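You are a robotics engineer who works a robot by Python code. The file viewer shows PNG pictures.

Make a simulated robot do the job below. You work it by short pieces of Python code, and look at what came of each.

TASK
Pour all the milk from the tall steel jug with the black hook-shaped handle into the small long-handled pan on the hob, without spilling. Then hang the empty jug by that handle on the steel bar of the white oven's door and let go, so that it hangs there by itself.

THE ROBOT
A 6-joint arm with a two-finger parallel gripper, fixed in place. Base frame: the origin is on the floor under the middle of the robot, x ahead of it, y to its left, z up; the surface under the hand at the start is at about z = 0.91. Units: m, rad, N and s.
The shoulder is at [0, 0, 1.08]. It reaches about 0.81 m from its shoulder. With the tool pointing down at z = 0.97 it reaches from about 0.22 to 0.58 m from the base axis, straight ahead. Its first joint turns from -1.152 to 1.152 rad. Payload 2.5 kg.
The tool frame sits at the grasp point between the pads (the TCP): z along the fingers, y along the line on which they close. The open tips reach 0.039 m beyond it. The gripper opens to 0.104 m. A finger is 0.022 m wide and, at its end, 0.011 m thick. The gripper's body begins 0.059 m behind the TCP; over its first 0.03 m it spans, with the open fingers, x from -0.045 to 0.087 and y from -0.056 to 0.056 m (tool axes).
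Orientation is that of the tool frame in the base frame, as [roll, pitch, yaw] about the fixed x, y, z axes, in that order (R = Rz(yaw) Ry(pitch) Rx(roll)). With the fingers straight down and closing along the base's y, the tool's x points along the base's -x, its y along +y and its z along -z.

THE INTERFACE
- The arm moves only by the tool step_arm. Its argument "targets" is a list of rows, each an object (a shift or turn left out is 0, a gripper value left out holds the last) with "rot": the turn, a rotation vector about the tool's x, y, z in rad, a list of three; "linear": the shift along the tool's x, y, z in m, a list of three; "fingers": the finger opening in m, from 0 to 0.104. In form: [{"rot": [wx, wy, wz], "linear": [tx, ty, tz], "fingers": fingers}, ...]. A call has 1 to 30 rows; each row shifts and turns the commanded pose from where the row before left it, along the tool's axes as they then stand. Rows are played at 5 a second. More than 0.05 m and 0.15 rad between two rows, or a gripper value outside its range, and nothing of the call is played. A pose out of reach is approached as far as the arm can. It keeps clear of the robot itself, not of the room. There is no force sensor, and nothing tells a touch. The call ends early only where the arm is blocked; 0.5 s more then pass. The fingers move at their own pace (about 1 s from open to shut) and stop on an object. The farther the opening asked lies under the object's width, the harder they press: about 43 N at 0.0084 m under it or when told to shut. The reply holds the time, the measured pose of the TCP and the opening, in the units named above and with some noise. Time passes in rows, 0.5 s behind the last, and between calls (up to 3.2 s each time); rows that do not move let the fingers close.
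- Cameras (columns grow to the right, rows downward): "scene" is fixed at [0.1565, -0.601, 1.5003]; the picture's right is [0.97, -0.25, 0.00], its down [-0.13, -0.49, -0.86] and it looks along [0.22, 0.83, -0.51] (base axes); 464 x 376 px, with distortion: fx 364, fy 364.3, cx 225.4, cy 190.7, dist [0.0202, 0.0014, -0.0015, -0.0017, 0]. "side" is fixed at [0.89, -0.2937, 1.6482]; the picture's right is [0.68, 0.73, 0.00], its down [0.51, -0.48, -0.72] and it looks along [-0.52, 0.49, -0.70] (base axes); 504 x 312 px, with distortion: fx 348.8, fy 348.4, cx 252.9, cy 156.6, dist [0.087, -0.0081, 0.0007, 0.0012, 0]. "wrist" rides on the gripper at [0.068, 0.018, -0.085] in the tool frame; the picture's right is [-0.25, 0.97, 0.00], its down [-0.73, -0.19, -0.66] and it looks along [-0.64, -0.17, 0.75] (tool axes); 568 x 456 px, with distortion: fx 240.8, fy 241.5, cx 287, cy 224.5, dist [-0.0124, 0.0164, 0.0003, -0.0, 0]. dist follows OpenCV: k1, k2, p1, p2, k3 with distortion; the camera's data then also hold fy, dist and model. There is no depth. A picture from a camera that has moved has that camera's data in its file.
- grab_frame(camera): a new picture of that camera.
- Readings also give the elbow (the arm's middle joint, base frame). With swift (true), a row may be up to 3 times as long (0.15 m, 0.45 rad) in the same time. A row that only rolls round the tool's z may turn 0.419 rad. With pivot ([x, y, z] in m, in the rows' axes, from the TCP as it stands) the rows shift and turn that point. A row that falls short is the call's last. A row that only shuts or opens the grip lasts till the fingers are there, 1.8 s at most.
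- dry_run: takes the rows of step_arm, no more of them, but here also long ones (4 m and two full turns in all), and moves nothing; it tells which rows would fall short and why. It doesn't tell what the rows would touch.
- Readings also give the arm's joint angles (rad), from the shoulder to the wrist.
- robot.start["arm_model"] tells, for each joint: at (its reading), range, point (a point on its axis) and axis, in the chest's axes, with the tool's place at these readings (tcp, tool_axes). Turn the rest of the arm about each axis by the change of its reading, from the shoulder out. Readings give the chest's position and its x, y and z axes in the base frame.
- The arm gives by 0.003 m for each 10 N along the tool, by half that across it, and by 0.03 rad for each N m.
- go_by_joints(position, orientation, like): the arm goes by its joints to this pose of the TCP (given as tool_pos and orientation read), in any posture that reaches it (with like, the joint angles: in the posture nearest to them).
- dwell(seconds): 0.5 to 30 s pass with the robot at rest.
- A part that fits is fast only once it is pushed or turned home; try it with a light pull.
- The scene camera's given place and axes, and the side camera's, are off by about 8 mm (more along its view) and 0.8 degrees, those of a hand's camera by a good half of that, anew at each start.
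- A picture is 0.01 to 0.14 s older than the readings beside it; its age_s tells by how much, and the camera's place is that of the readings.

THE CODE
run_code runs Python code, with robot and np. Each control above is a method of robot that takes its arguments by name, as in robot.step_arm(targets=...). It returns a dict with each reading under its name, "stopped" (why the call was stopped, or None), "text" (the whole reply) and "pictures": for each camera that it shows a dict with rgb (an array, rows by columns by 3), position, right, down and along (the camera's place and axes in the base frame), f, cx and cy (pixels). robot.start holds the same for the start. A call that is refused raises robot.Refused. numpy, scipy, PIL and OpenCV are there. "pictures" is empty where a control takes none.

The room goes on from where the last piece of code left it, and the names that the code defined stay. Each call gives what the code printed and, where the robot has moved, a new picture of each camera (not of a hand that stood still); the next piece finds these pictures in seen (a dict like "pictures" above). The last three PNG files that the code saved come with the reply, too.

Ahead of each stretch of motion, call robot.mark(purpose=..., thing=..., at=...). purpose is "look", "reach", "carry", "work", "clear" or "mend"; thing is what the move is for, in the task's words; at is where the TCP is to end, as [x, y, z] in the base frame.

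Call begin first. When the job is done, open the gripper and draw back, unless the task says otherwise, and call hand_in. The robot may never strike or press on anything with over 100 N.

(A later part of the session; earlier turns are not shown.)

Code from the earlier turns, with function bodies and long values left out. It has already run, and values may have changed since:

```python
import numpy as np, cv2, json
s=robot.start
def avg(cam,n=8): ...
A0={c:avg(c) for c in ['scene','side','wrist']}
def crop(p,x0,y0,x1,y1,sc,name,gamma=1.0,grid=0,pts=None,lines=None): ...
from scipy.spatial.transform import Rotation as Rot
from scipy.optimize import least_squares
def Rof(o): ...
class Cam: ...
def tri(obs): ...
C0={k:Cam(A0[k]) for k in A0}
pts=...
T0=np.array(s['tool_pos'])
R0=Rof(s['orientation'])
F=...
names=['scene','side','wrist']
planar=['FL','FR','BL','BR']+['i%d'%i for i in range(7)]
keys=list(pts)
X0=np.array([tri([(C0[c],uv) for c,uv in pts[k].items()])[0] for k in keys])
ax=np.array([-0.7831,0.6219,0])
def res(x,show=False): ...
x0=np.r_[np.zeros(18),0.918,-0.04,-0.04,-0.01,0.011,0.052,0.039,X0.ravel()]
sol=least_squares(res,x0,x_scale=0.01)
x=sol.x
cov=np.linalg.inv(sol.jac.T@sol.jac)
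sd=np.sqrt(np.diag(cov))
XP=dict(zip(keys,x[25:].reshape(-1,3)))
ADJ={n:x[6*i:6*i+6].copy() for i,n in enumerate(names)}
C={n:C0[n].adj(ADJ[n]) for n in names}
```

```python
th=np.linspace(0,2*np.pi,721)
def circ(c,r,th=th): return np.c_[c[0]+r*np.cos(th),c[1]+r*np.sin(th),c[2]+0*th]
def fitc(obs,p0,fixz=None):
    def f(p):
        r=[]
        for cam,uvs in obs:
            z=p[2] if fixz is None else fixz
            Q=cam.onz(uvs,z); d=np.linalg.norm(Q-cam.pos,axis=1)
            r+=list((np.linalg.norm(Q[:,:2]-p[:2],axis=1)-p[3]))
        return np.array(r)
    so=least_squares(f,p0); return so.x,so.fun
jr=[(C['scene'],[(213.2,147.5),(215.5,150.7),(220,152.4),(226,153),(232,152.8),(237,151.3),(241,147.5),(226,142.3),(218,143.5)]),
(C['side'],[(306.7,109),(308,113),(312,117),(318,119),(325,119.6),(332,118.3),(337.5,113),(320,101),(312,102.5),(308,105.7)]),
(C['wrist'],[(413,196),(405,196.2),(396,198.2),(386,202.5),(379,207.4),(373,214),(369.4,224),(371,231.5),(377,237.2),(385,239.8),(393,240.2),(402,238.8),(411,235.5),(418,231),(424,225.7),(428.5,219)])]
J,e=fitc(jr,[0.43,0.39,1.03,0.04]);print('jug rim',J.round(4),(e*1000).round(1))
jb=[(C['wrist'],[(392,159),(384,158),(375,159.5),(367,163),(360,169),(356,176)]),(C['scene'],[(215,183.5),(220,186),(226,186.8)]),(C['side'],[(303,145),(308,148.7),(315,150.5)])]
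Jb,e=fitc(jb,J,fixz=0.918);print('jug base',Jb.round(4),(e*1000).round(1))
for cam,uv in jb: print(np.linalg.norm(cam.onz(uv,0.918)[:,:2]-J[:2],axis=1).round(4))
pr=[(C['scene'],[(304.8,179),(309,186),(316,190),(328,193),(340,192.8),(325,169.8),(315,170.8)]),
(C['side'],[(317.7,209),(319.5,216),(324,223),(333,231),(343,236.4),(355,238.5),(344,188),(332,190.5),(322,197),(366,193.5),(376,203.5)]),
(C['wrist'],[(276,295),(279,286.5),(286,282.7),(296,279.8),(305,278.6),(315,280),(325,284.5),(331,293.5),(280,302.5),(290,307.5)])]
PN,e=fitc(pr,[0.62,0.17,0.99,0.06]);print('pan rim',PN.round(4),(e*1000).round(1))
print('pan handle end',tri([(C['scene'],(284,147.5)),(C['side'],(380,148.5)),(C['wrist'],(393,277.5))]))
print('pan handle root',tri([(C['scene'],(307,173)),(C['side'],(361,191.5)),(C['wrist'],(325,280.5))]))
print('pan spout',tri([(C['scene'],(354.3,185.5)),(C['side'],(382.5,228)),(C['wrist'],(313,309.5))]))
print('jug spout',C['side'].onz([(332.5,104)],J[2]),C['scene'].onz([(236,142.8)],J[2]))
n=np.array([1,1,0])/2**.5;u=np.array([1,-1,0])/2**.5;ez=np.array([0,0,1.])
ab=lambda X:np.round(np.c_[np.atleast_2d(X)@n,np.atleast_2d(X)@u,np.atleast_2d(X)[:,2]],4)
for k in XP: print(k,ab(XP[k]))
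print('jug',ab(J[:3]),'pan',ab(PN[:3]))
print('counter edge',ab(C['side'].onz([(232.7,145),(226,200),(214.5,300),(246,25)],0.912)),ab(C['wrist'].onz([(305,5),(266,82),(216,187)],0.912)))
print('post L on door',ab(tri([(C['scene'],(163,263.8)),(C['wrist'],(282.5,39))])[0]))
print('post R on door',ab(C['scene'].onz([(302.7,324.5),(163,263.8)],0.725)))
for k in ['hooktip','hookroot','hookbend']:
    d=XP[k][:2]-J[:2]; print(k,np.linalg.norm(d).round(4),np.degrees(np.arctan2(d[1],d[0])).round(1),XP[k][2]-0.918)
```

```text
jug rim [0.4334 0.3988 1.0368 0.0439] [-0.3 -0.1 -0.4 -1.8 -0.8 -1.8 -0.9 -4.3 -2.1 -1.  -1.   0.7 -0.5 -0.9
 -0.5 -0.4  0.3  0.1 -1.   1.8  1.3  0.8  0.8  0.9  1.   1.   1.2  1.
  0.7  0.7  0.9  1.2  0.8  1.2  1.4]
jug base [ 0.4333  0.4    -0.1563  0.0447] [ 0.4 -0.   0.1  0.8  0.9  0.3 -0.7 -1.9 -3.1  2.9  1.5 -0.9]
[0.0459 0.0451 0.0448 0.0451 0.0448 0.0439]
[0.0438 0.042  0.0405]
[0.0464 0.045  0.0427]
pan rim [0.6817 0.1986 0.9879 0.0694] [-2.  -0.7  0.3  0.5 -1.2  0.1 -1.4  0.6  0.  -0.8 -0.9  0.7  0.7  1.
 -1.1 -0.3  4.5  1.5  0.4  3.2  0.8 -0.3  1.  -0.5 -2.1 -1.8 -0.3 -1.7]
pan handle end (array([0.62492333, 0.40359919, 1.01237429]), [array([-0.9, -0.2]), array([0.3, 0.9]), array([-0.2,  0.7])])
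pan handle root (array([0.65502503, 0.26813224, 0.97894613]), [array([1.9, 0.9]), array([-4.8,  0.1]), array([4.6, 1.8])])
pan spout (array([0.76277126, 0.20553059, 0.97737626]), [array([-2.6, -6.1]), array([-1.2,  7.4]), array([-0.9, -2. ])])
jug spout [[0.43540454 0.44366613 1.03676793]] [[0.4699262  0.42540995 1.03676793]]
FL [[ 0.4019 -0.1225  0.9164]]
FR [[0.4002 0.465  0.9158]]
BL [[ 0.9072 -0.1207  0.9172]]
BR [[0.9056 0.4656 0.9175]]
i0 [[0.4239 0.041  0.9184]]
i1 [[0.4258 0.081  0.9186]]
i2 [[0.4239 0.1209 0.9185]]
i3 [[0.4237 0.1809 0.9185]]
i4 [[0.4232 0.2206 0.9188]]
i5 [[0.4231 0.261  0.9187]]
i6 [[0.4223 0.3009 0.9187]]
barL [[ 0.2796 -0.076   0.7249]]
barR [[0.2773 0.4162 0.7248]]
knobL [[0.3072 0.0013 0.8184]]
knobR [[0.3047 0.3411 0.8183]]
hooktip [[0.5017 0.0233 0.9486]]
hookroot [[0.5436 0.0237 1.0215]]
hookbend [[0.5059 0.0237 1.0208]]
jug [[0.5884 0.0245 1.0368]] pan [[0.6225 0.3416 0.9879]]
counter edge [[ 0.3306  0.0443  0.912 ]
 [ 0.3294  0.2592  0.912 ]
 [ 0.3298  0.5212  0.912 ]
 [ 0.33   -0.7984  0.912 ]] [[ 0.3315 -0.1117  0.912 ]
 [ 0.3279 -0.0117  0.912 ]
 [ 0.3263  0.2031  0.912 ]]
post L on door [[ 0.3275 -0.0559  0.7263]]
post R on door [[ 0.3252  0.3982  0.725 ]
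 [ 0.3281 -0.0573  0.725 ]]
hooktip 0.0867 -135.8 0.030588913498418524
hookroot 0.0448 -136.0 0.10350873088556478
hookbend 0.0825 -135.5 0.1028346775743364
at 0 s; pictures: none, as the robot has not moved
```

```python
am=s['arm_model']
idx=[0,1,3,4,5,6]
q0=np.array(am['at'])[idx]; PT=np.array(am['point'])[idx]+[0,0,1.08]; AX=np.array(am['axis'])[idx]; AX/=np.linalg.norm(AX,axis=1)[:,None]
RNG=np.array(am['range'])[idx]
tcp0=np.array(am['tcp'])+[0,0,1.08]; TA=np.array(am['tool_axes']).T
U,_,V=np.linalg.svd(TA);TA=U@V
def fk(q,full=False):
    R=np.eye(3);t=np.zeros(3);Ps=[];As=[]
    for i in range(6):
        Ps.append(R@PT[i]+t);As.append(R@AX[i])
        Ri=Rot.from_rotvec(AX[i]*(q[i]-q0[i])).as_matrix()
        t=R@(PT[i]-Ri@PT[i])+t;R=R@Ri
    if full: return R@tcp0+t,R@TA,np.array(Ps),np.array(As)
    return R@tcp0+t,R@TA
def ik(p,R,q,it=60):
    q=np.array(q,float)
    for _ in range(it):
        pp,RR,Ps,As=fk(q,True)
        e=np.r_[p-pp,0.3*Rot.from_matrix(R@RR.T).as_rotvec()]
        if np.linalg.norm(e)<1e-5: break
        Jm=np.r_[np.cross(As,pp-Ps).T,0.3*As.T]
        dq=Jm.T@np.linalg.solve(Jm@Jm.T+1e-5*np.eye(6),e)
        q+=dq*min(1,0.3/np.abs(dq).max())
    return q,np.linalg.norm(e)
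def allik(p,R,N=40):
    out=[];rs=np.random.RandomState(0)
    for i in range(N):
        q=np.r_[-np.arctan2(p[1],p[0]),0.6,1.2,rs.uniform(-3,3,3)]
        q,e=ik(p,R,q); q=(q+np.pi)%(2*np.pi)-np.pi
        if e<1e-4 and q[2]>0 and abs(q[0])<1.6 and not any(np.abs(q-o).max()<0.02 for o in out): out.append(q)
    return out
def boxpts(x0,x1,y0,y1,z0,z1,k=12):
    L=[];t=np.linspace(0,1,k)
    cs=[(a,b,c) for a in(x0,x1) for b in(y0,y1) for c in (z0,z1)]
    for i in range(8):
        for j in range(i):
            if sum(np.array(cs[i])!=np.array(cs[j]))==1: L.append(np.array(cs[i])+t[:,None]*(np.array(cs[j])-cs[i]))
    return np.vstack(L)
# outline in plane y=const from the scene picture
def totool(uv,y,cam=C['scene']): return ((cam.onplane(uv,T0+R0@[0,y,0],R0[:,1])-T0)@R0).round(4)
print('green near face',totool([(141,55),(163.5,54),(165.5,77),(145,79),(149,74),(159,73.5)],-0.052))
print('black box',totool([(166,56),(172,56),(172.5,71.5),(166,72)],-0.02))
print('camera',totool([(108.7,56.5),(116,64.5),(123,56.5),(116.5,48.5),(115.5,45.5)],0.018))
print('flange',totool([(135,40),(163.5,40),(137.5,30),(159.5,30),(135.5,55),(166.5,46),(158.5,12)],0))
print('finger root',totool([(150.5,83.5),(160.3,83),(154,111),(163.5,111)],-0.072))
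d=C['side'].onplane([(215,16),(221.5,18.5),(224,17.5),(222.5,41),(223.5,52.5),(226.5,52),(225,13),(223,10)],T0+R0@[-0.011,0,0],R0[:,0]);print(((d-T0)@R0).round(4))
print('cooker',ab(tri([(C['scene'],(400,158)),(C['side'],(421,262))])[0]),ab(C['scene'].onz([(412,222),(402,205),(440,236)],0.912)))
print('blender',ab(C['side'].onz([(333,91),(357,104),(381,93)],0.912)))
# milk depth from the sliver
cam=C['wrist'];d=cam.ray([(391,204.5)])[0]
for t in np.arange(0.35,0.55,0.001):
    X=cam.pos+t*d
    if X[2]<1.02 and np.linalg.norm(X[:2]-J[:2])>0.043: print('sliver z',X);break
```

```text
green near face [[ 0.0251 -0.052  -0.1122]
 [-0.0225 -0.052  -0.1122]
 [-0.0226 -0.052  -0.0637]
 [ 0.0225 -0.052  -0.0621]
 [ 0.0127 -0.052  -0.0722]
 [-0.009  -0.052  -0.0721]]
black box [[-0.0311 -0.02   -0.102 ]
 [-0.0446 -0.02   -0.1014]
 [-0.0431 -0.02   -0.0675]
 [-0.0281 -0.02   -0.0672]]
camera [[ 0.0934  0.018  -0.0995]
 [ 0.0802  0.018  -0.0815]
 [ 0.0623  0.018  -0.0981]
 [ 0.0739  0.018  -0.1157]
 [ 0.0751  0.018  -0.122 ]]
flange [[ 0.0318  0.     -0.1346]
 [-0.0307 -0.     -0.1325]
 [ 0.0239 -0.     -0.1546]
 [-0.0238 -0.     -0.1533]
 [ 0.0347 -0.     -0.1034]
 [-0.0363  0.     -0.1197]
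 [-0.0251 -0.     -0.1889]]
finger root [[ 0.013  -0.072  -0.0566]
 [-0.0081 -0.072  -0.0564]
 [ 0.0117 -0.072   0.0047]
 [-0.0095 -0.072   0.0065]]
[[-0.011  -0.0818 -0.0605]
 [-0.011  -0.0633 -0.0494]
 [-0.011  -0.0556 -0.0495]
 [-0.011  -0.0647  0.0056]
 [-0.011  -0.0639  0.0365]
 [-0.011  -0.0541  0.0387]
 [-0.011  -0.0518 -0.059 ]
 [-0.011  -0.0573 -0.0673]]
cooker [[0.7055 0.5036 1.0645]] [[0.6458 0.5772 0.912 ]
 [0.7244 0.5416 0.912 ]
 [0.614  0.647  0.912 ]]
blender [[ 0.6747 -0.2595  0.912 ]
 [ 0.7474 -0.1815  0.912 ]
 [ 0.8433 -0.2503  0.912 ]]
sliver z [0.47351538 0.41484208 0.95021781]
at 0 s; pictures: none, as the robot has not moved
```

```python
def pose(R,p):
    T=np.eye(4);T[:3,:3]=R;T[:3,3]=p;return T
inv=np.linalg.inv
Rz=lambda a:Rot.from_euler('z',a,degrees=True).as_matrix()
Rv=lambda v,a:Rot.from_rotvec(np.array(v)/np.linalg.norm(v)*np.radians(a)).as_matrix()
RJ=0.0448
def grasp(theta,d,sb):
    t=np.radians(theta); z=-np.array([np.sin(t),0,np.cos(t)]); xx=np.array([-np.cos(t),0,np.sin(t)])
    return pose(np.c_[xx,np.cross(z,xx),z],np.array([0,0,-d])-sb*z)
TJ0=pose(Rz(-135.8),J[:3])
def pourpose(tau,beta,gam,lip):
    pd=np.array([np.cos(np.radians(gam)),np.sin(np.radians(gam)),0])
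    R=Rv(np.cross(ez,pd),tau)@Rz(gam-beta)
    l=RJ*np.array([np.cos(np.radians(beta)),np.sin(np.radians(beta)),0])
    return pose(R,lip-R@l)
nb=np.array([np.cos(np.radians(45.25)),np.sin(np.radians(45.25)),0]); ub=np.array([nb[1],-nb[0],0])
def barpt(b): 
    t=(b+0.076)/0.4922; return XP['barL']+t*(XP['barR']-XP['barL'])
def hangpose(alpha,b,hb,zb):
    R=Rv(ub,alpha)@Rz(45.25)
    return pose(R,barpt(b)-R@np.array([hb,0,zb]))
print(hangpose(30,0.22,0.07,-0.03)[:3,2])
np.set_printoptions(precision=3,suppress=True,linewidth=150)
G=grasp(40,0.04,0.018)
for nm,TJ in [('pick',TJ0),('p65',pourpose(65,115,250,PN[:3]+[0,0.015,0.045])),('p105',pourpose(105,115,245,PN[:3]+[0,0.015,0.035])),('hang_top',hangpose(30,0.22,0.066,-0.11)),('hang',hangpose(30,0.22,0.07,-0.03))]:
    T=TJ@G; w=T[:3,3]-0.2085*T[:3,2]
    print(nm,T[:3,3],'z',T[:3,2],'x',T[:3,0],'wristdist',np.linalg.norm(w-[0,0,1.08]).round(3))
    for q in allik(T[:3,3],T[:3,:3],20): print('   ',q)
print(q0,RNG)
```

```text
[-0.35200736 -0.35509269  0.8660254 ]
pick [0.425 0.391 1.011] z [ 0.461  0.448 -0.766] x [0.549 0.534 0.643] wristdist 0.453
    [-0.734  0.649  1.636  0.102  0.186  2.92 ]
    [-0.735  0.65   1.635 -2.947 -0.186 -0.127]
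p65 [0.687 0.259 1.067] z [ 0.746  0.345 -0.57 ] x [ 0.406 -0.913 -0.022] wristdist 0.574
    [-0.339  1.022  0.811  0.121  0.411 -1.914]
    [-0.339  1.022  0.809 -2.813 -0.412  1.436]
p105 [0.677 0.229 1.078] z [ 0.87   0.488 -0.064] x [ 0.402 -0.78  -0.479] wristdist 0.512
    [-0.252  0.971  1.299  2.516  0.787  2.186]
    [-0.252  0.971  1.299 -0.216 -0.787 -0.547]
hang_top [ 0.29  -0.022  0.77 ] z [-0.122 -0.123 -0.985] x [-0.693 -0.699  0.174] wristdist 0.332
    [-0.011  0.965  2.174 -0.818  0.204 -0.063]
    [-0.012  0.965  2.173  2.428 -0.204 -3.103]
hang [0.315 0.004 0.699] z [-0.122 -0.123 -0.985] x [-0.693 -0.699  0.174] wristdist 0.385
    [-0.086  1.199  1.953 -0.79   0.193 -0.009]
    [-0.087  1.199  1.953  2.45  -0.193 -3.056]
[-0.9    0.189  1.308 -0.671  2.019  0.228] [[-1.117  1.117]
 [-1.466  2.059]
 [ 0.035  2.566]
 [-2.862  2.862]
 [-2.862  2.862]
 [-3.002  3.002]]
at 0 s; pictures: none, as the robot has not moved
```

```python
def Gof(theta,phi,d=0.038,sb=0.018): return pose(Rz(phi),np.zeros(3))@grasp(theta,d,sb)
def track(Ts,q):
    out=[]
    for T in Ts:
        q,e=ik(T[:3,3],T[:3,:3],q); out.append(np.r_[q,e])
    return np.array(out)
for theta,phi in [(42,-10),(42,-15),(45,-15),(38,-12)]:
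    G=Gof(theta,phi)
    print('=====',theta,phi)
    T=TJ0@G
    Ts=[T@pose(np.eye(3),[0,0,-k]) for k in (0.12,0.08,0.04,0)]
    print(track(Ts,np.array([-0.75,0.4,1.7,-0.6,0.3,-2.5])))
    lipc=PN[:3]+[-0.005,0.01,0]
    Ts=[pourpose(t,phi+113,g,lipc+[0,0,hh])@G for t,g,hh in [(55,238,.055),(65,233,.045),(75,228,.037),(85,222,.032),(95,217,.032),(105,213,.034),(112,210,.036)]]
    print(track(Ts,np.array([-0.34,1.0,0.8,-0.3,0.5,-1.8])))
    Ts=[hangpose(30,0.24,0.066,zz)@G for zz in (-0.2,-0.11,-0.07,-0.03)]
    print(track(Ts,np.array([0,1.0,2.1,-0.8,0.3,0])))
```

```text
===== 42 -10
[[-0.838  0.299  1.877 -0.67   0.339 -2.483  0.   ]
 [-0.821  0.413  1.821 -0.751  0.276 -2.375  0.   ]
 [-0.807  0.529  1.748 -0.839  0.23  -2.271  0.   ]
 [-0.794  0.646  1.658 -0.906  0.202 -2.198  0.   ]]
[[-0.427  1.18   0.409 -0.621  0.869 -1.468  0.   ]
 [-0.421  1.061  0.739 -0.781  0.535 -0.954  0.   ]
 [-0.423  1.013  0.929 -1.321  0.378 -0.18   0.   ]
 [-0.439  1.002  1.045 -1.968  0.472  0.57   0.   ]
 [-0.456  1.008  1.125 -2.314  0.673  0.947  0.   ]
 [-0.474  1.031  1.172 -2.509  0.9    1.14   0.   ]
 [-0.49   1.063  1.173 -2.587  1.066  1.204  0.   ]]
[[ 0.179  0.721  2.199 -0.362  0.514 -0.737  0.   ]
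 [ 0.073  0.988  2.026 -0.323  0.412 -0.61   0.   ]
 [ 0.032  1.101  1.923 -0.299  0.401 -0.587  0.   ]
 [-0.007  1.213  1.804 -0.272  0.41  -0.579  0.   ]]
===== 42 -15
[[-0.89   0.316  1.851 -0.861  0.431 -2.245  0.   ]
 [-0.865  0.426  1.799 -0.936  0.367 -2.148  0.   ]
 [-0.843  0.539  1.729 -1.01   0.32  -2.06   0.   ]
 [-0.823  0.654  1.641 -1.063  0.288 -2.002  0.   ]]
[[-0.427  1.18   0.409 -0.621  0.869 -1.468  0.   ]
 [-0.421  1.061  0.739 -0.781  0.535 -0.954  0.   ]
 [-0.423  1.013  0.929 -1.321  0.378 -0.18   0.   ]
 [-0.439  1.002  1.045 -1.968  0.472  0.57   0.   ]
 [-0.456  1.008  1.125 -2.314  0.673  0.947  0.   ]
 [-0.474  1.031  1.172 -2.509  0.9    1.14   0.   ]
 [-0.49   1.063  1.173 -2.587  1.066  1.204  0.   ]]
[[ 0.207  0.736  2.16  -0.282  0.58  -0.805  0.   ]
 [ 0.102  0.998  1.99  -0.215  0.475 -0.707  0.   ]
 [ 0.06   1.111  1.888 -0.187  0.464 -0.686  0.   ]
 [ 0.021  1.223  1.769 -0.163  0.472 -0.675  0.   ]]
===== 45 -15
[[-0.904  0.303  1.925 -1.128  0.372 -1.938  0.   ]
 [-0.876  0.417  1.863 -1.255  0.322 -1.798  0.   ]
 [-0.851  0.533  1.785 -1.369  0.287 -1.679  0.   ]
 [-0.829  0.649  1.688 -1.442  0.264 -1.607  0.   ]]
[[-0.446  1.226  0.316 -0.713  0.951 -1.445  0.   ]
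 [-0.441  1.085  0.69  -0.873  0.616 -0.91   0.   ]
 [-0.443  1.033  0.882 -1.303  0.47  -0.243  0.   ]
 [-0.457  1.021  0.995 -1.829  0.533  0.407  0.   ]
 [-0.473  1.023  1.075 -2.175  0.699  0.805  0.   ]
 [-0.49   1.041  1.126 -2.39   0.902  1.035  0.   ]
 [-0.505  1.07   1.13  -2.482  1.057  1.121  0.   ]]
[[ 0.182  0.754  2.126 -0.344  0.649 -0.765  0.   ]
 [ 0.082  1.014  1.95  -0.282  0.556 -0.669  0.   ]
 [ 0.042  1.127  1.845 -0.255  0.549 -0.65   0.   ]
 [ 0.004  1.239  1.722 -0.232  0.561 -0.642  0.   ]]
===== 38 -12
[[-0.845  0.332  1.762 -0.547  0.506 -2.662  0.   ]
 [-0.828  0.438  1.721 -0.57   0.431 -2.606  0.   ]
 [-0.813  0.548  1.661 -0.597  0.373 -2.556  0.   ]
 [-0.799  0.66   1.582 -0.619  0.333 -2.52   0.   ]]
[[-0.4    1.148  0.471 -0.484  0.802 -1.549  0.   ]
 [-0.394  1.038  0.788 -0.613  0.442 -1.07   0.   ]
 [-0.397  0.992  0.98  -1.363  0.259 -0.085  0.   ]
 [-0.413  0.984  1.1   -2.206  0.408  0.828  0.   ]
 [-0.432  0.994  1.179 -2.512  0.655  1.135  0.   ]
 [-0.451  1.022  1.223 -2.668  0.909  1.269  0.   ]
 [-0.468  1.057  1.222 -2.728  1.086  1.304  0.   ]]
[[ 0.225  0.706  2.226 -0.222  0.45  -0.851  0.   ]
 [ 0.114  0.975  2.063 -0.158  0.33  -0.739  0.   ]
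 [ 0.07   1.089  1.963 -0.128  0.314 -0.716  0.   ]
 [ 0.029  1.2    1.848 -0.101  0.318 -0.704  0.   ]]
at 0 s; pictures: none, as the robot has not moved
```

```python
from scipy.spatial.transform import Slerp
from scipy.interpolate import CubicSpline, PchipInterpolator
THETA,PHI=42,-10
G=Gof(THETA,PHI)
def rows_from(Tc,Ts,fingers=None):
    rows=[]
    for i,T in enumerate(Ts):
        D=inv(Tc)@T
        r={'rot':[float(v) for v in Rot.from_matrix(D[:3,:3]).as_rotvec()],'linear':[float(v) for v in D[:3,3]]}
        if fingers is not None:
            f=fingers[i] if hasattr(fingers,'__len__') else fingers
            if f is not None: r['fingers']=float(f)
        rows.append(r);Tc=T
    return rows
def rowmax(rows): return max(np.linalg.norm(r['linear']) for r in rows),max(np.linalg.norm(r['rot']) for r in rows)
def trap(N,a=0.25):
    t=(np.arange(N)+0.5)/N; v=np.minimum(1,np.minimum(t,1-t)/a); v=np.sin(v*np.pi/2); return np.cumsum(v)/v.sum()
def meas(r): return pose(Rof(r['orientation']),np.array(r['tool_pos']))
def qof(r): return np.array(r['joint angles'])[idx]
def perr(Ta,Tb): return (Ta[:3,3]-Tb[:3,3])*1000, np.degrees(Rot.from_matrix(Ta[:3,:3]@Tb[:3,:3].T).as_rotvec())
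TC=meas(s)
Tpre=TJ0@G@pose(np.eye(3),[0,0,-0.10])
qpre,e=ik(Tpre[:3,3],Tpre[:3,:3],[-0.83,0.35,1.85,-0.7,0.31,-2.43])
ss=trap(25,0.2)
Ts=[]
for t in ss:
    p,R=fk(q0+t*(qpre-q0))
    pl=TC[:3,3]+t*(Tpre[:3,3]-TC[:3,3])+np.array([-0.01,-0.01,0.03])*np.sin(np.pi*t)
    Ts.append(pose(R,pl))
Ts[-1]=Tpre
print(np.c_[[T[:3,3] for T in Ts],track(Ts,q0)])
rows=rows_from(TC,Ts);print(rowmax(rows))
print(robot.dry_run(targets=rows)['text'])
```

```text
[[ 0.222  0.28   1.238 -0.904  0.19   1.306 -0.675  2.015  0.209  0.   ]
 [ 0.224  0.281  1.237 -0.912  0.19   1.311 -0.684  1.993  0.154  0.   ]
 [ 0.228  0.282  1.235 -0.924  0.19   1.32  -0.697  1.959  0.067  0.   ]
 [ 0.233  0.284  1.232 -0.937  0.189  1.333 -0.712  1.914 -0.041  0.   ]
 [ 0.238  0.286  1.229 -0.951  0.187  1.351 -0.726  1.862 -0.162  0.   ]
 [ 0.244  0.288  1.226 -0.964  0.185  1.372 -0.738  1.805 -0.284  0.   ]
 [ 0.25   0.291  1.222 -0.974  0.183  1.395 -0.748  1.744 -0.406  0.   ]
 [ 0.256  0.293  1.218 -0.983  0.181  1.422 -0.755  1.68  -0.527  0.   ]
 [ 0.262  0.296  1.213 -0.99   0.179  1.451 -0.76   1.612 -0.648  0.   ]
 [ 0.268  0.299  1.208 -0.994  0.178  1.482 -0.763  1.539 -0.769  0.   ]
 [ 0.274  0.302  1.202 -0.996  0.177  1.514 -0.765  1.463 -0.89   0.   ]
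 [ 0.281  0.305  1.196 -0.996  0.178  1.548 -0.765  1.383 -1.011  0.   ]
 [ 0.288  0.309  1.189 -0.993  0.18   1.583 -0.763  1.299 -1.132  0.   ]
 [ 0.295  0.312  1.181 -0.987  0.184  1.618 -0.761  1.212 -1.254  0.   ]
 [ 0.302  0.316  1.173 -0.979  0.19   1.653 -0.758  1.121 -1.375  0.   ]
 [ 0.31   0.32   1.164 -0.969  0.199  1.687 -0.755  1.028 -1.497  0.   ]
 [ 0.318  0.325  1.154 -0.956  0.211  1.72  -0.751  0.931 -1.619  0.   ]
 [ 0.325  0.329  1.144 -0.941  0.225  1.75  -0.748  0.832 -1.742  0.   ]
 [ 0.333  0.334  1.134 -0.923  0.243  1.778 -0.744  0.732 -1.867  0.   ]
 [ 0.342  0.339  1.123 -0.904  0.265  1.802 -0.74   0.63  -1.993  0.   ]
 [ 0.35   0.343  1.112 -0.882  0.289  1.822 -0.736  0.529 -2.12   0.   ]
 [ 0.357  0.348  1.102 -0.862  0.314  1.837 -0.729  0.438 -2.239  0.   ]
 [ 0.363  0.351  1.093 -0.844  0.336  1.846 -0.721  0.366 -2.338  0.   ]
 [ 0.367  0.354  1.088 -0.833  0.351  1.85  -0.712  0.321 -2.405  0.   ]
 [ 0.368  0.354  1.086 -0.829  0.356  1.851 -0.708  0.305 -2.43   0.   ]]
(np.float64(0.014514008842387509), np.float64(0.176958813280431))
every row is in reach
at 0 s; pictures: scene, wrist, side
```

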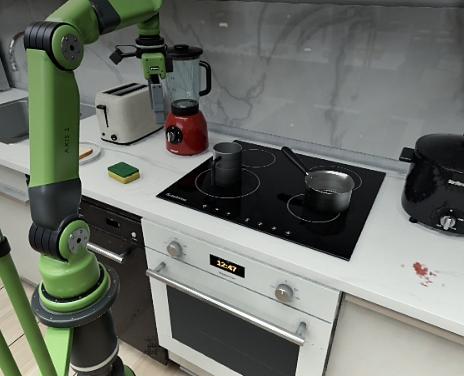

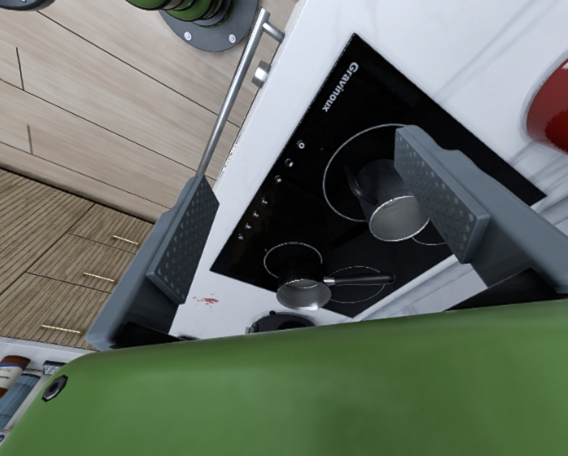

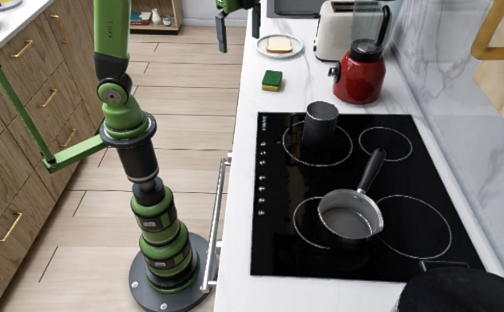

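```python
def boxsurf(x0,x1,y0,y1,z0,z1,st=0.004):
    g=[np.linspace(a,b,max(2,int(abs(b-a)/st)+1)) for a,b in((x0,x1),(y0,y1),(z0,z1))]
    L=[]
    for k in range(3):
        for e in (0,-1):
            gg=list(g);gg[k]=g[k][[e]]
            L.append(np.array(np.meshgrid(*gg)).reshape(3,-1).T)
    return np.vstack(L)
def cyl(r,z0,z1,st=0.004):
    t=np.linspace(0,2*np.pi,int(2*np.pi*r/st)+2);z=np.linspace(z0,z1,int(abs(z1-z0)/st)+2)
    tt,zz=np.meshgrid(t,z);return np.c_[r*np.cos(tt.ravel()),r*np.sin(tt.ravel()),zz.ravel()]
def hand(op):
    h=op/2;P={}
    f=np.vstack([boxsurf(-.011,.011,h,h+.011,0.005,0.039),boxsurf(-.011,.011,h,h+.019,-0.058,0.005),boxsurf(-.009,.009,h-0.02,h+.015,-0.07,-0.055)])
    P['f+']=f;P['f-']=f*[1,-1,1]
    P['body']=boxsurf(-.026,.026,-.056,.056,-.115,-.059)
    P['box']=boxsurf(-.046,-.026,-.028,.028,-.104,-.066)
    P['flange']=np.vstack([cyl(0.038,-.14,-.104),cyl(0.028,-.2,-.14),cyl(0.034,-.24,-.19)])
    cb=boxsurf(-.022,.022,-.014,.014,-.028,0.002)
    Rc=np.array([[-0.25,0.97,0],[-0.73,-0.19,-0.66],[-0.64,-0.17,0.75]]).T
    P['cam']=np.vstack([cb@Rc.T+[0.068,0.018,-0.085],boxsurf(0.03,0.08,0,0.03,-.122,-.1)])
    return P
HOOK=np.array([[0.0448,0,-0.0153],[0.072,0,-0.0153],[0.080,0,-0.0175],[0.085,0,-0.0225],[0.0868,0,-0.030],[0.0868,0,-0.088]]);RH=0.0048
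def densify(L,st=0.002):
    return np.vstack([np.linspace(a,b,int(np.linalg.norm(b-a)/st)+2) for a,b in zip(L[:-1],L[1:])])
def dseg(X,L):
    D=[]
    for a,b in zip(L[:-1],L[1:]):
        t=np.clip((X-a)@(b-a)/((b-a)@(b-a)),0,1);D.append(np.linalg.norm(X-a-t[:,None]*(b-a),axis=1))
    return np.min(D,0)
def dcyl(X,c,r,z0,z1):
    dr=np.linalg.norm(X[:,:2]-c[:2],axis=1)-r;dz=np.maximum(z0-X[:,2],X[:,2]-z1)
    return np.where((dr<0)&(dz<0),np.maximum(dr,dz),np.hypot(np.maximum(dr,0),np.maximum(dz,0)))
ap=lambda T,X:X@T[:3,:3].T+T[:3,3]
JUGP=cyl(RJ,-0.119,0)
def env(X):
    a=X@n
    dz=X[:,2]-0.919;da=0.326-a
    d={'counter':np.where((dz<0)&(da<0),np.maximum(dz,da),np.hypot(np.maximum(dz,0),np.maximum(da,0))),
       'bar':dseg(X,[XP['barL'],XP['barR']])-0.009,
       'knob':np.minimum(*[dseg(X,[XP[k]+0.01*n,XP[k]+0.02*n])-0.022 for k in('knobL','knobR')]),
       'pan':dcyl(X,PN,0.072,0.9,PN[2]+0.002),
       'panh':dseg(X,np.array([[0.662,0.268,0.982],[0.625,0.403,1.012]]))-0.016,
       'col':dcyl(X,np.zeros(3),0.1,0,1.13)}
    return {k:v.min() for k,v in d.items()}
def clear(TJ,G,op=0.089,thr=0.03,Ttool=None):
    parts={k:ap(TJ@G if Ttool is None else Ttool,v) for k,v in hand(op).items()}
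    if TJ is not None: parts['jug']=ap(TJ,JUGP);parts['hook']=ap(TJ,densify(HOOK))
    o=[]
    for k,X in parts.items():
        for e,v in env(X).items():
            if k=='hook': v-=RH
            if v<thr:o.append((round(v*1000),k+'/'+e))
    return sorted(o)
for k,v in hand(0.104).items():
    X=ap(G,v);print(k,'hook',(dseg(X,HOOK).min()-RH).round(4),'jug',dcyl(X,np.zeros(3),RJ,-.119,0).min().round(4))
lipc=PN[:3]+[-0.005,0.01,0]
for t,g,hh in [(55,238,.055),(65,233,.045),(75,228,.037),(85,222,.032),(95,217,.032),(105,213,.034),(112,210,.036)]:
    print(t,clear(pourpose(t,PHI+113,g,lipc+[0,0,hh]),G))
for al,hb,zz in [(30,.066,-0.16),(30,.066,-0.11),(30,.066,-0.09),(30,.066,-0.07),(30,.066,-0.05),(28,.07,-0.033),(24,.07,-0.033),(30,0.073,-0.031),(34,0.073,-0.031)]:
    print(al,hb,zz,clear(hangpose(al,0.22,hb,zz),G))
```

```text
f+ hook 0.0288 jug 0.0072
f- hook 0.0436 jug 0.0072
body hook 0.0123 jug 0.0189
box hook 0.0114 jug 0.0315
flange hook 0.05 jug 0.069
cam hook 0.0803 jug 0.0708
55 [(6, 'jug/pan'), (11, 'f+/pan'), (17, 'f+/panh'), (22, 'jug/panh'), (30, 'hook/panh')]
65 [(9, 'f+/pan'), (11, 'jug/pan'), (16, 'f+/panh'), (28, 'jug/panh')]
75 [(9, 'f+/pan'), (13, 'f+/panh'), (16, 'jug/pan')]
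85 [(11, 'f+/pan'), (15, 'f+/panh'), (24, 'jug/pan')]
95 [(18, 'f+/pan'), (20, 'f+/panh')]
105 [(24, 'f+/pan'), (25, 'cam/pan'), (25, 'f+/panh'), (28, 'body/pan')]
112 [(18, 'cam/pan'), (26, 'body/pan'), (26, 'f+/panh'), (27, 'f+/pan')]
30 0.066 -0.16 []
30 0.066 -0.11 [(12, 'jug/bar'), (16, 'hook/bar')]
30 0.066 -0.09 [(7, 'hook/bar'), (12, 'jug/bar'), (26, 'hook/counter')]
30 0.066 -0.07 [(7, 'hook/bar'), (12, 'jug/bar'), (16, 'hook/counter')]
30 0.066 -0.05 [(6, 'hook/counter'), (7, 'hook/bar'), (12, 'jug/bar'), (30, 'f+/bar')]
28 0.07 -0.033 [(2, 'hook/counter'), (3, 'hook/bar'), (16, 'flange/counter'), (16, 'jug/bar'), (21, 'box/bar'), (21, 'f+/bar'), (26, 'body/bar'), (30, 'jug/counter')]
24 0.07 -0.033 [(2, 'flange/counter'), (3, 'hook/bar'), (5, 'hook/counter'), (16, 'jug/bar'), (21, 'box/bar'), (21, 'f+/bar'), (25, 'box/counter'), (26, 'body/bar')]
30 0.073 -0.031 [(0, 'hook/bar'), (3, 'hook/counter'), (18, 'box/bar'), (19, 'jug/bar'), (22, 'f+/bar'), (24, 'body/bar'), (24, 'flange/counter'), (28, 'jug/counter')]
34 0.073 -0.031 [(0, 'hook/bar'), (0, 'hook/counter'), (18, 'box/bar'), (19, 'jug/bar'), (22, 'f+/bar'), (22, 'jug/counter'), (24, 'body/bar')]
at 0 s; pictures: none, as the robot has not moved
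```

```python
THETA,PHI=39,-12
G=Gof(THETA,PHI,0.040,0.018)
for k,v in hand(0.104).items():
    X=ap(G,v);print(k,'hook',(dseg(X,HOOK).min()-RH).round(4),'jug',dcyl(X,np.zeros(3),RJ,-.119,0).min().round(4))
Tpre=TJ0@G@pose(np.eye(3),[0,0,-0.10])
qpre,e=ik(Tpre[:3,3],Tpre[:3,:3],[-0.83,0.35,1.85,-0.7,0.31,-2.43]);print(qpre,e)
Ts=[]
for t in trap(30,0.15):
    p,R=fk(q0+t*(qpre-q0))
    pl=TC[:3,3]+t*(Tpre[:3,3]-TC[:3,3])+np.array([-0.005,-0.005,0.02])*np.sin(np.pi*t)
    Ts.append(pose(R,pl))
Ts[-1]=Tpre
rows=rows_from(TC,Ts);print(rowmax(rows))
tr=track(Ts,q0);print(tr.min(0),tr.max(0))
d=robot.dry_run(targets=rows)['text'];print(d)
if rowmax(rows)[1]<0.15 and 'every row' in d:
    robot.mark(purpose='reach',thing='the tall steel jug',at=[float(v) for v in (TJ0@G)[:3,3]])
    r=robot.step_arm(targets=rows);TC=Ts[-1];print(r['text']);print(perr(meas(r),TC))
```

```text
f+ hook 0.0285 jug 0.0072
f- hook 0.0451 jug 0.0072
body hook 0.014 jug 0.0177
box hook 0.0125 jug 0.0296
flange hook 0.0517 jug 0.0677
cam hook 0.0811 jug 0.0708
[-0.839  0.381  1.773 -0.608  0.426 -2.56 ] 3.293402240332763e-08
(np.float64(0.010552216452794683), np.float64(0.13973224633675024))
[-0.964  0.191  1.306 -0.706  0.426 -2.56   0.   ] [-0.839  0.381  1.773 -0.608  2.015  0.21   0.   ]
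every row is in reach
time_s: 6.5
tool_pos: [0.3717, 0.3572, 1.0876]
orientation: [3.141, -0.683, 0.566]
opening: 0.1041
joint angles: [-0.836, 0.379, 0.0, 1.782, -0.609, 0.415, -2.559]
elbow: [0.0996, 0.1076, 1.3773]
joints allow a turn about the tool's z of: [5.585, -0.349]
chest position: [-0.0, -0.0006, 1.0798]
chest axes: [[1.0, 0.0, 0.0], [0.0, 1.0, 0.0], [0.0, 0.0, 1.0]]
(array([ 1.145, -1.98 , -0.871]), array([ 0.049, -0.127,  0.208]))
at 7 s; pictures: scene, wrist, side
```

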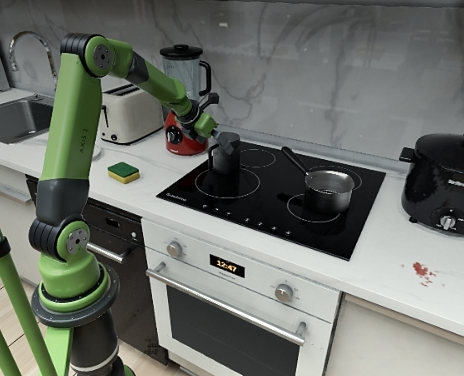

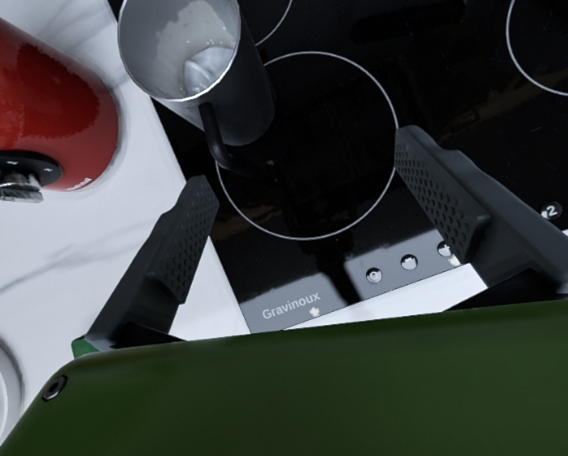

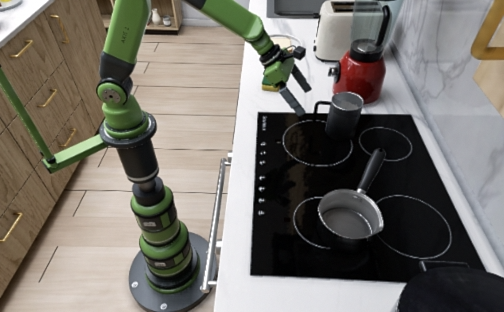

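```python
A1={c:avg(c,6) for c in ['scene','side','wrist']}
r1=robot.grab_frame(camera='wrist');print(r1['text'])
crop(A1['scene'],160,85,290,205,9,'a.png',0.6,grid=5)
crop(A1['side'],255,30,400,175,8,'b.png',0.6,grid=5)
crop(A1['wrist'],90,0,420,260,4,'c.png',0.6,grid=10)
```

```text
taken
at 11 s; pictures: a.png, b.png, c.png
```

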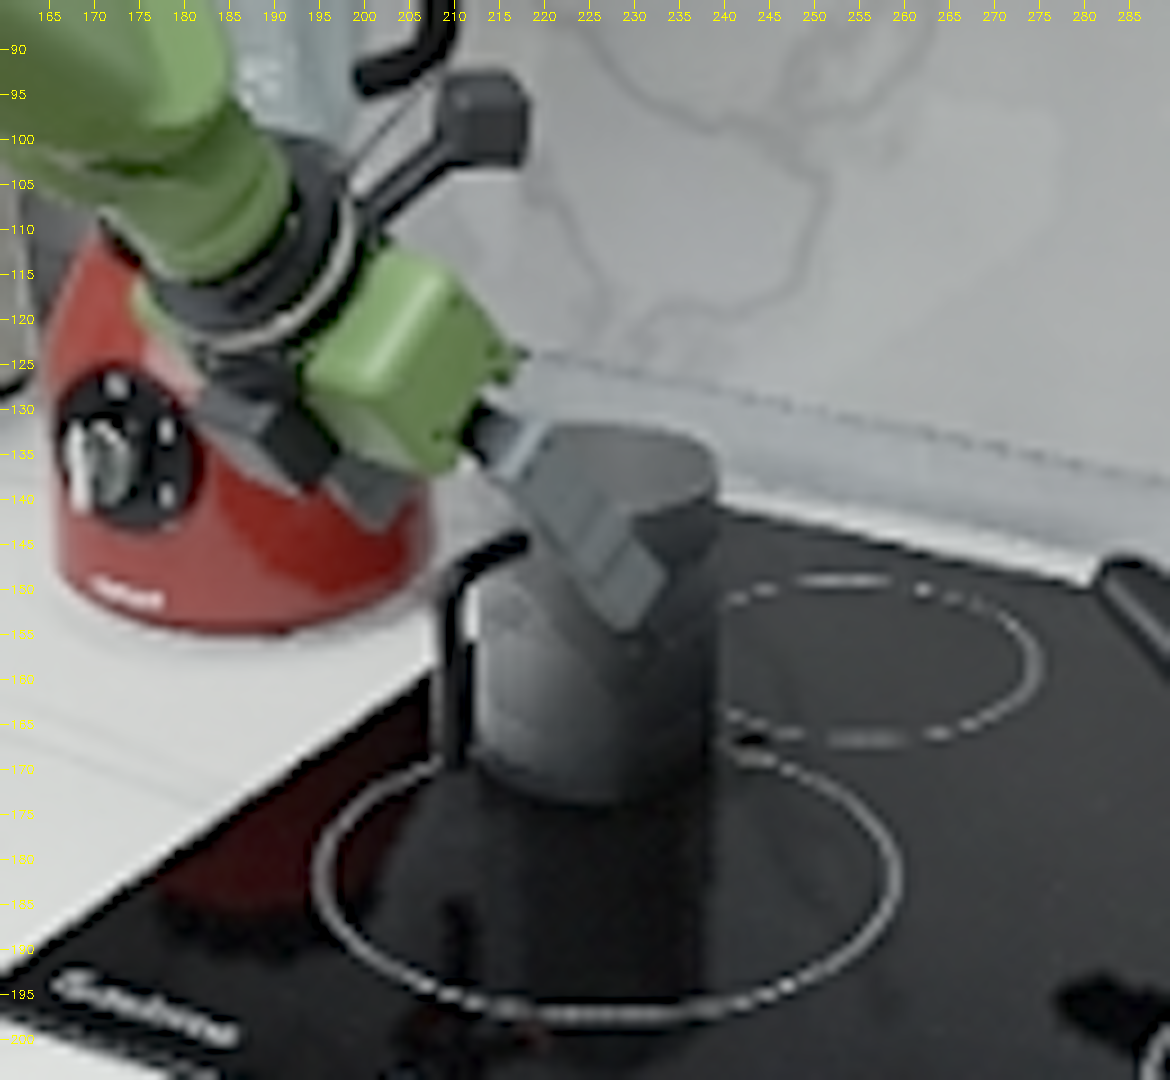

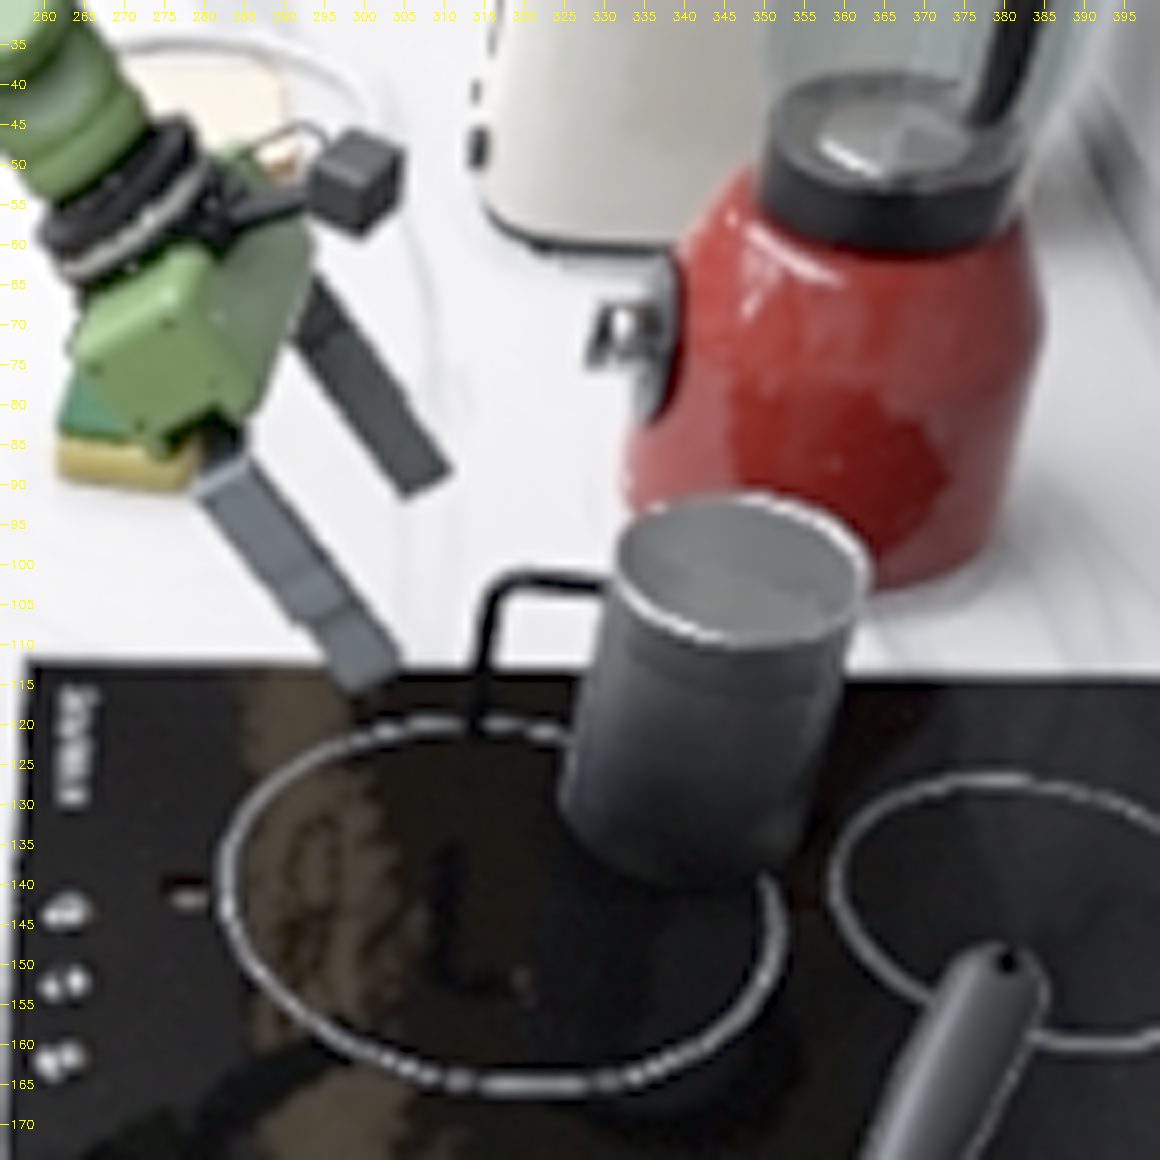

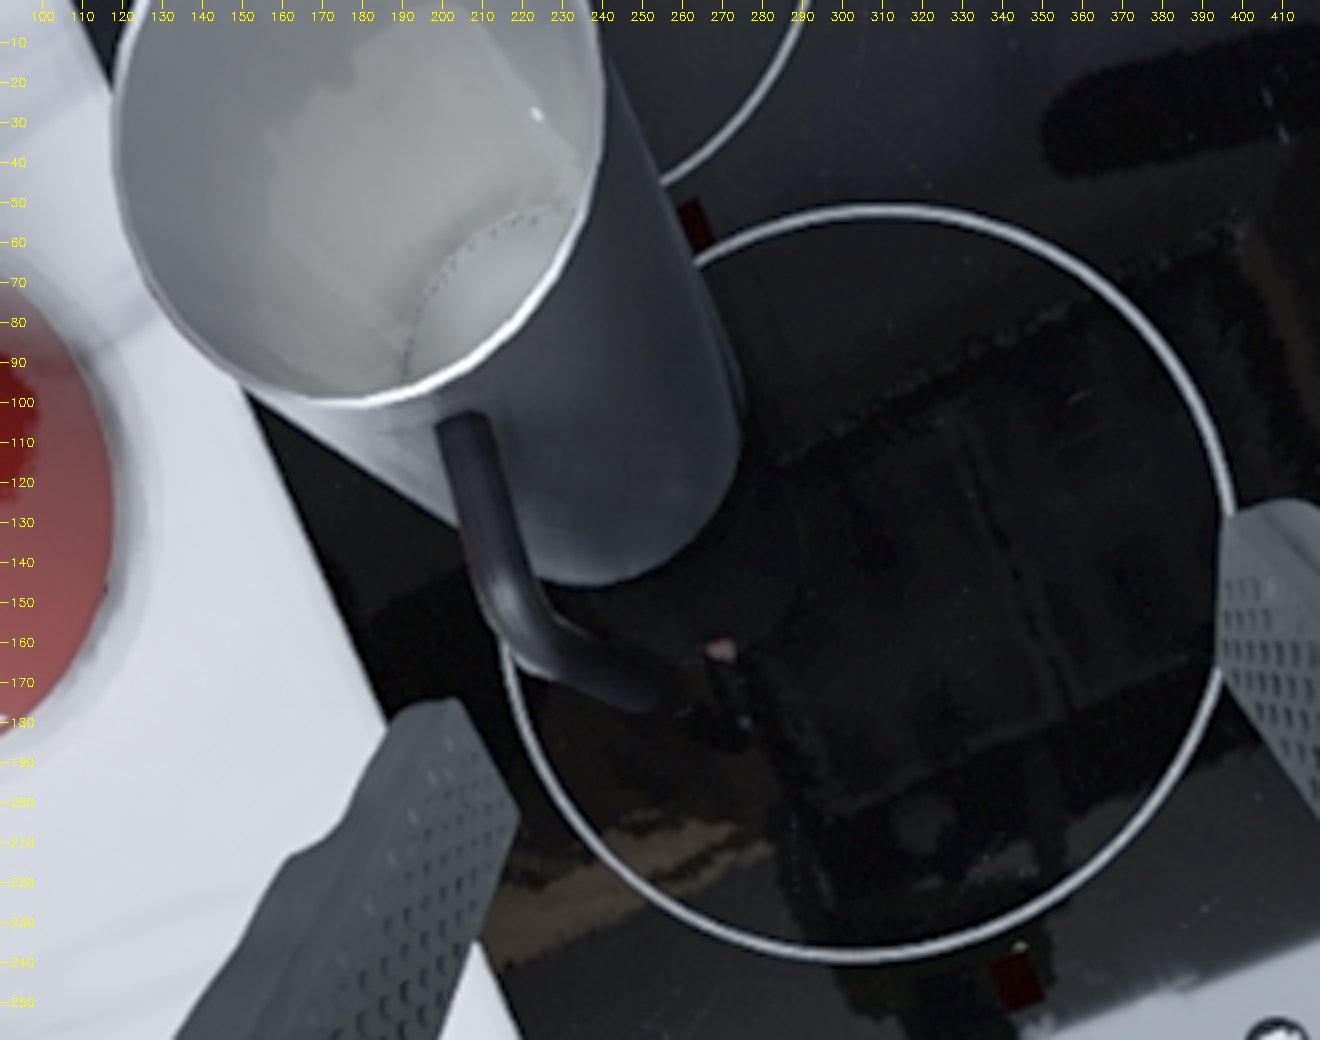

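```python
from scipy.ndimage import map_coordinates
def ridge(p,cam,X,w=3.0,minc=25,sign=1):
    g=p['rgb'].mean(2)*sign;uv=cam.proj(X);t=np.gradient(uv,axis=0);t/=np.linalg.norm(t,axis=1)[:,None]+1e-9;nn=np.c_[-t[:,1],t[:,0]]
    out=[];o=np.arange(-w,w+.01,0.25)
    for q,m in zip(uv,nn):
        if not(4<q[0]<g.shape[1]-5 and 4<q[1]<g.shape[0]-5): continue
        Pp=q+o[:,None]*m;v=map_coordinates(g,[Pp[:,1],Pp[:,0]],order=3,prefilter=False)
        i=v.argmax()
        if i<4 or i>len(o)-5: continue
        b=max(v[0],v[-1])
        if v[i]-b<minc or (sign>0 and b>90): continue
        ww=np.maximum(v-(b+v[i])/2,0);out.append(q+m*(ww@o/ww.sum()))
    return np.array(out).reshape(-1,2)
W1=Cam(A1['wrist']).adj(ADJ['wrist'])
rings=[]
for uvs in [[(283,141),(320,165),(351.5,146),(310,120),(340,128)],[(358.5,139),(380,127),(411,146),(392,160)],[(293.5,218),(317,197),(325,247.5),(305,241)],[(398,195),(450.5,235),(424,258),(390,247)]]:
    c,e=fitc([(C['side'],uvs)],np.r_[C['side'].onz(uvs,0.9185).mean(0),0.08],fixz=0.9185);c[2]=0.9185;rings.append(c);print(c,e)
views={'scene':(A1['scene'],C['scene']),'side':(A1['side'],C['side']),'wrist':(A0['wrist'],C['wrist']),'w1':(A1['wrist'],W1)}
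RO={}
for v,(p,cam) in views.items():
    for i,c in enumerate(rings):
        o=ridge(p,cam,circ(c,c[3],np.linspace(0,2*np.pi,48,endpoint=False)),w=5 if v=='w1' else 3)
        RO[v,i]=o
        if len(o): print(v,i,len(o),fitc([(cam,o)],c,fixz=0.9185)[0])
crop(A1['wrist'],230,190,568,345,4,'a.png',0.8,grid=10)
crop(A1['wrist'],0,0,568,350,2.5,'b.png',0.8,pts=np.vstack([RO['w1',i] for i in range(4)]+[W1.proj(np.array([XP[k] for k in planar]))]))
```

```text
[0.433 0.4   0.918 0.104] [ 0.    -0.     0.001  0.    -0.001]
[0.577 0.542 0.918 0.075] [ 0. -0.  0. -0.]
[0.635 0.182 0.918 0.075] [-0.001  0.    -0.001  0.002]
[0.778 0.327 0.918 0.09 ] [ 0. -0.  0. -0.]
scene 0 28 [0.433 0.398 2.015 0.104]
scene 1 10 [0.575 0.542 0.919 0.076]
scene 2 30 [0.633 0.181 0.905 0.074]
scene 3 11 [0.778 0.323 0.919 0.088]
side 0 38 [0.434 0.399 0.919 0.104]
side 1 40 [0.578 0.543 0.919 0.074]
side 2 25 [0.634 0.183 2.052 0.074]
side 3 35 [0.778 0.327 0.919 0.089]
wrist 0 24 [0.433 0.399 0.918 0.104]
wrist 1 9 [0.576 0.542 0.919 0.075]
wrist 2 34 [0.634 0.183 2.052 0.075]
wrist 3 17 [0.777 0.326 0.918 0.089]
w1 0 37 [0.431 0.398 2.015 0.103]
w1 1 6 [0.575 0.541 0.937 0.075]
w1 2 3 [0.627 0.189 0.918 0.068]
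at 11 s; pictures: a.png, b.png
```

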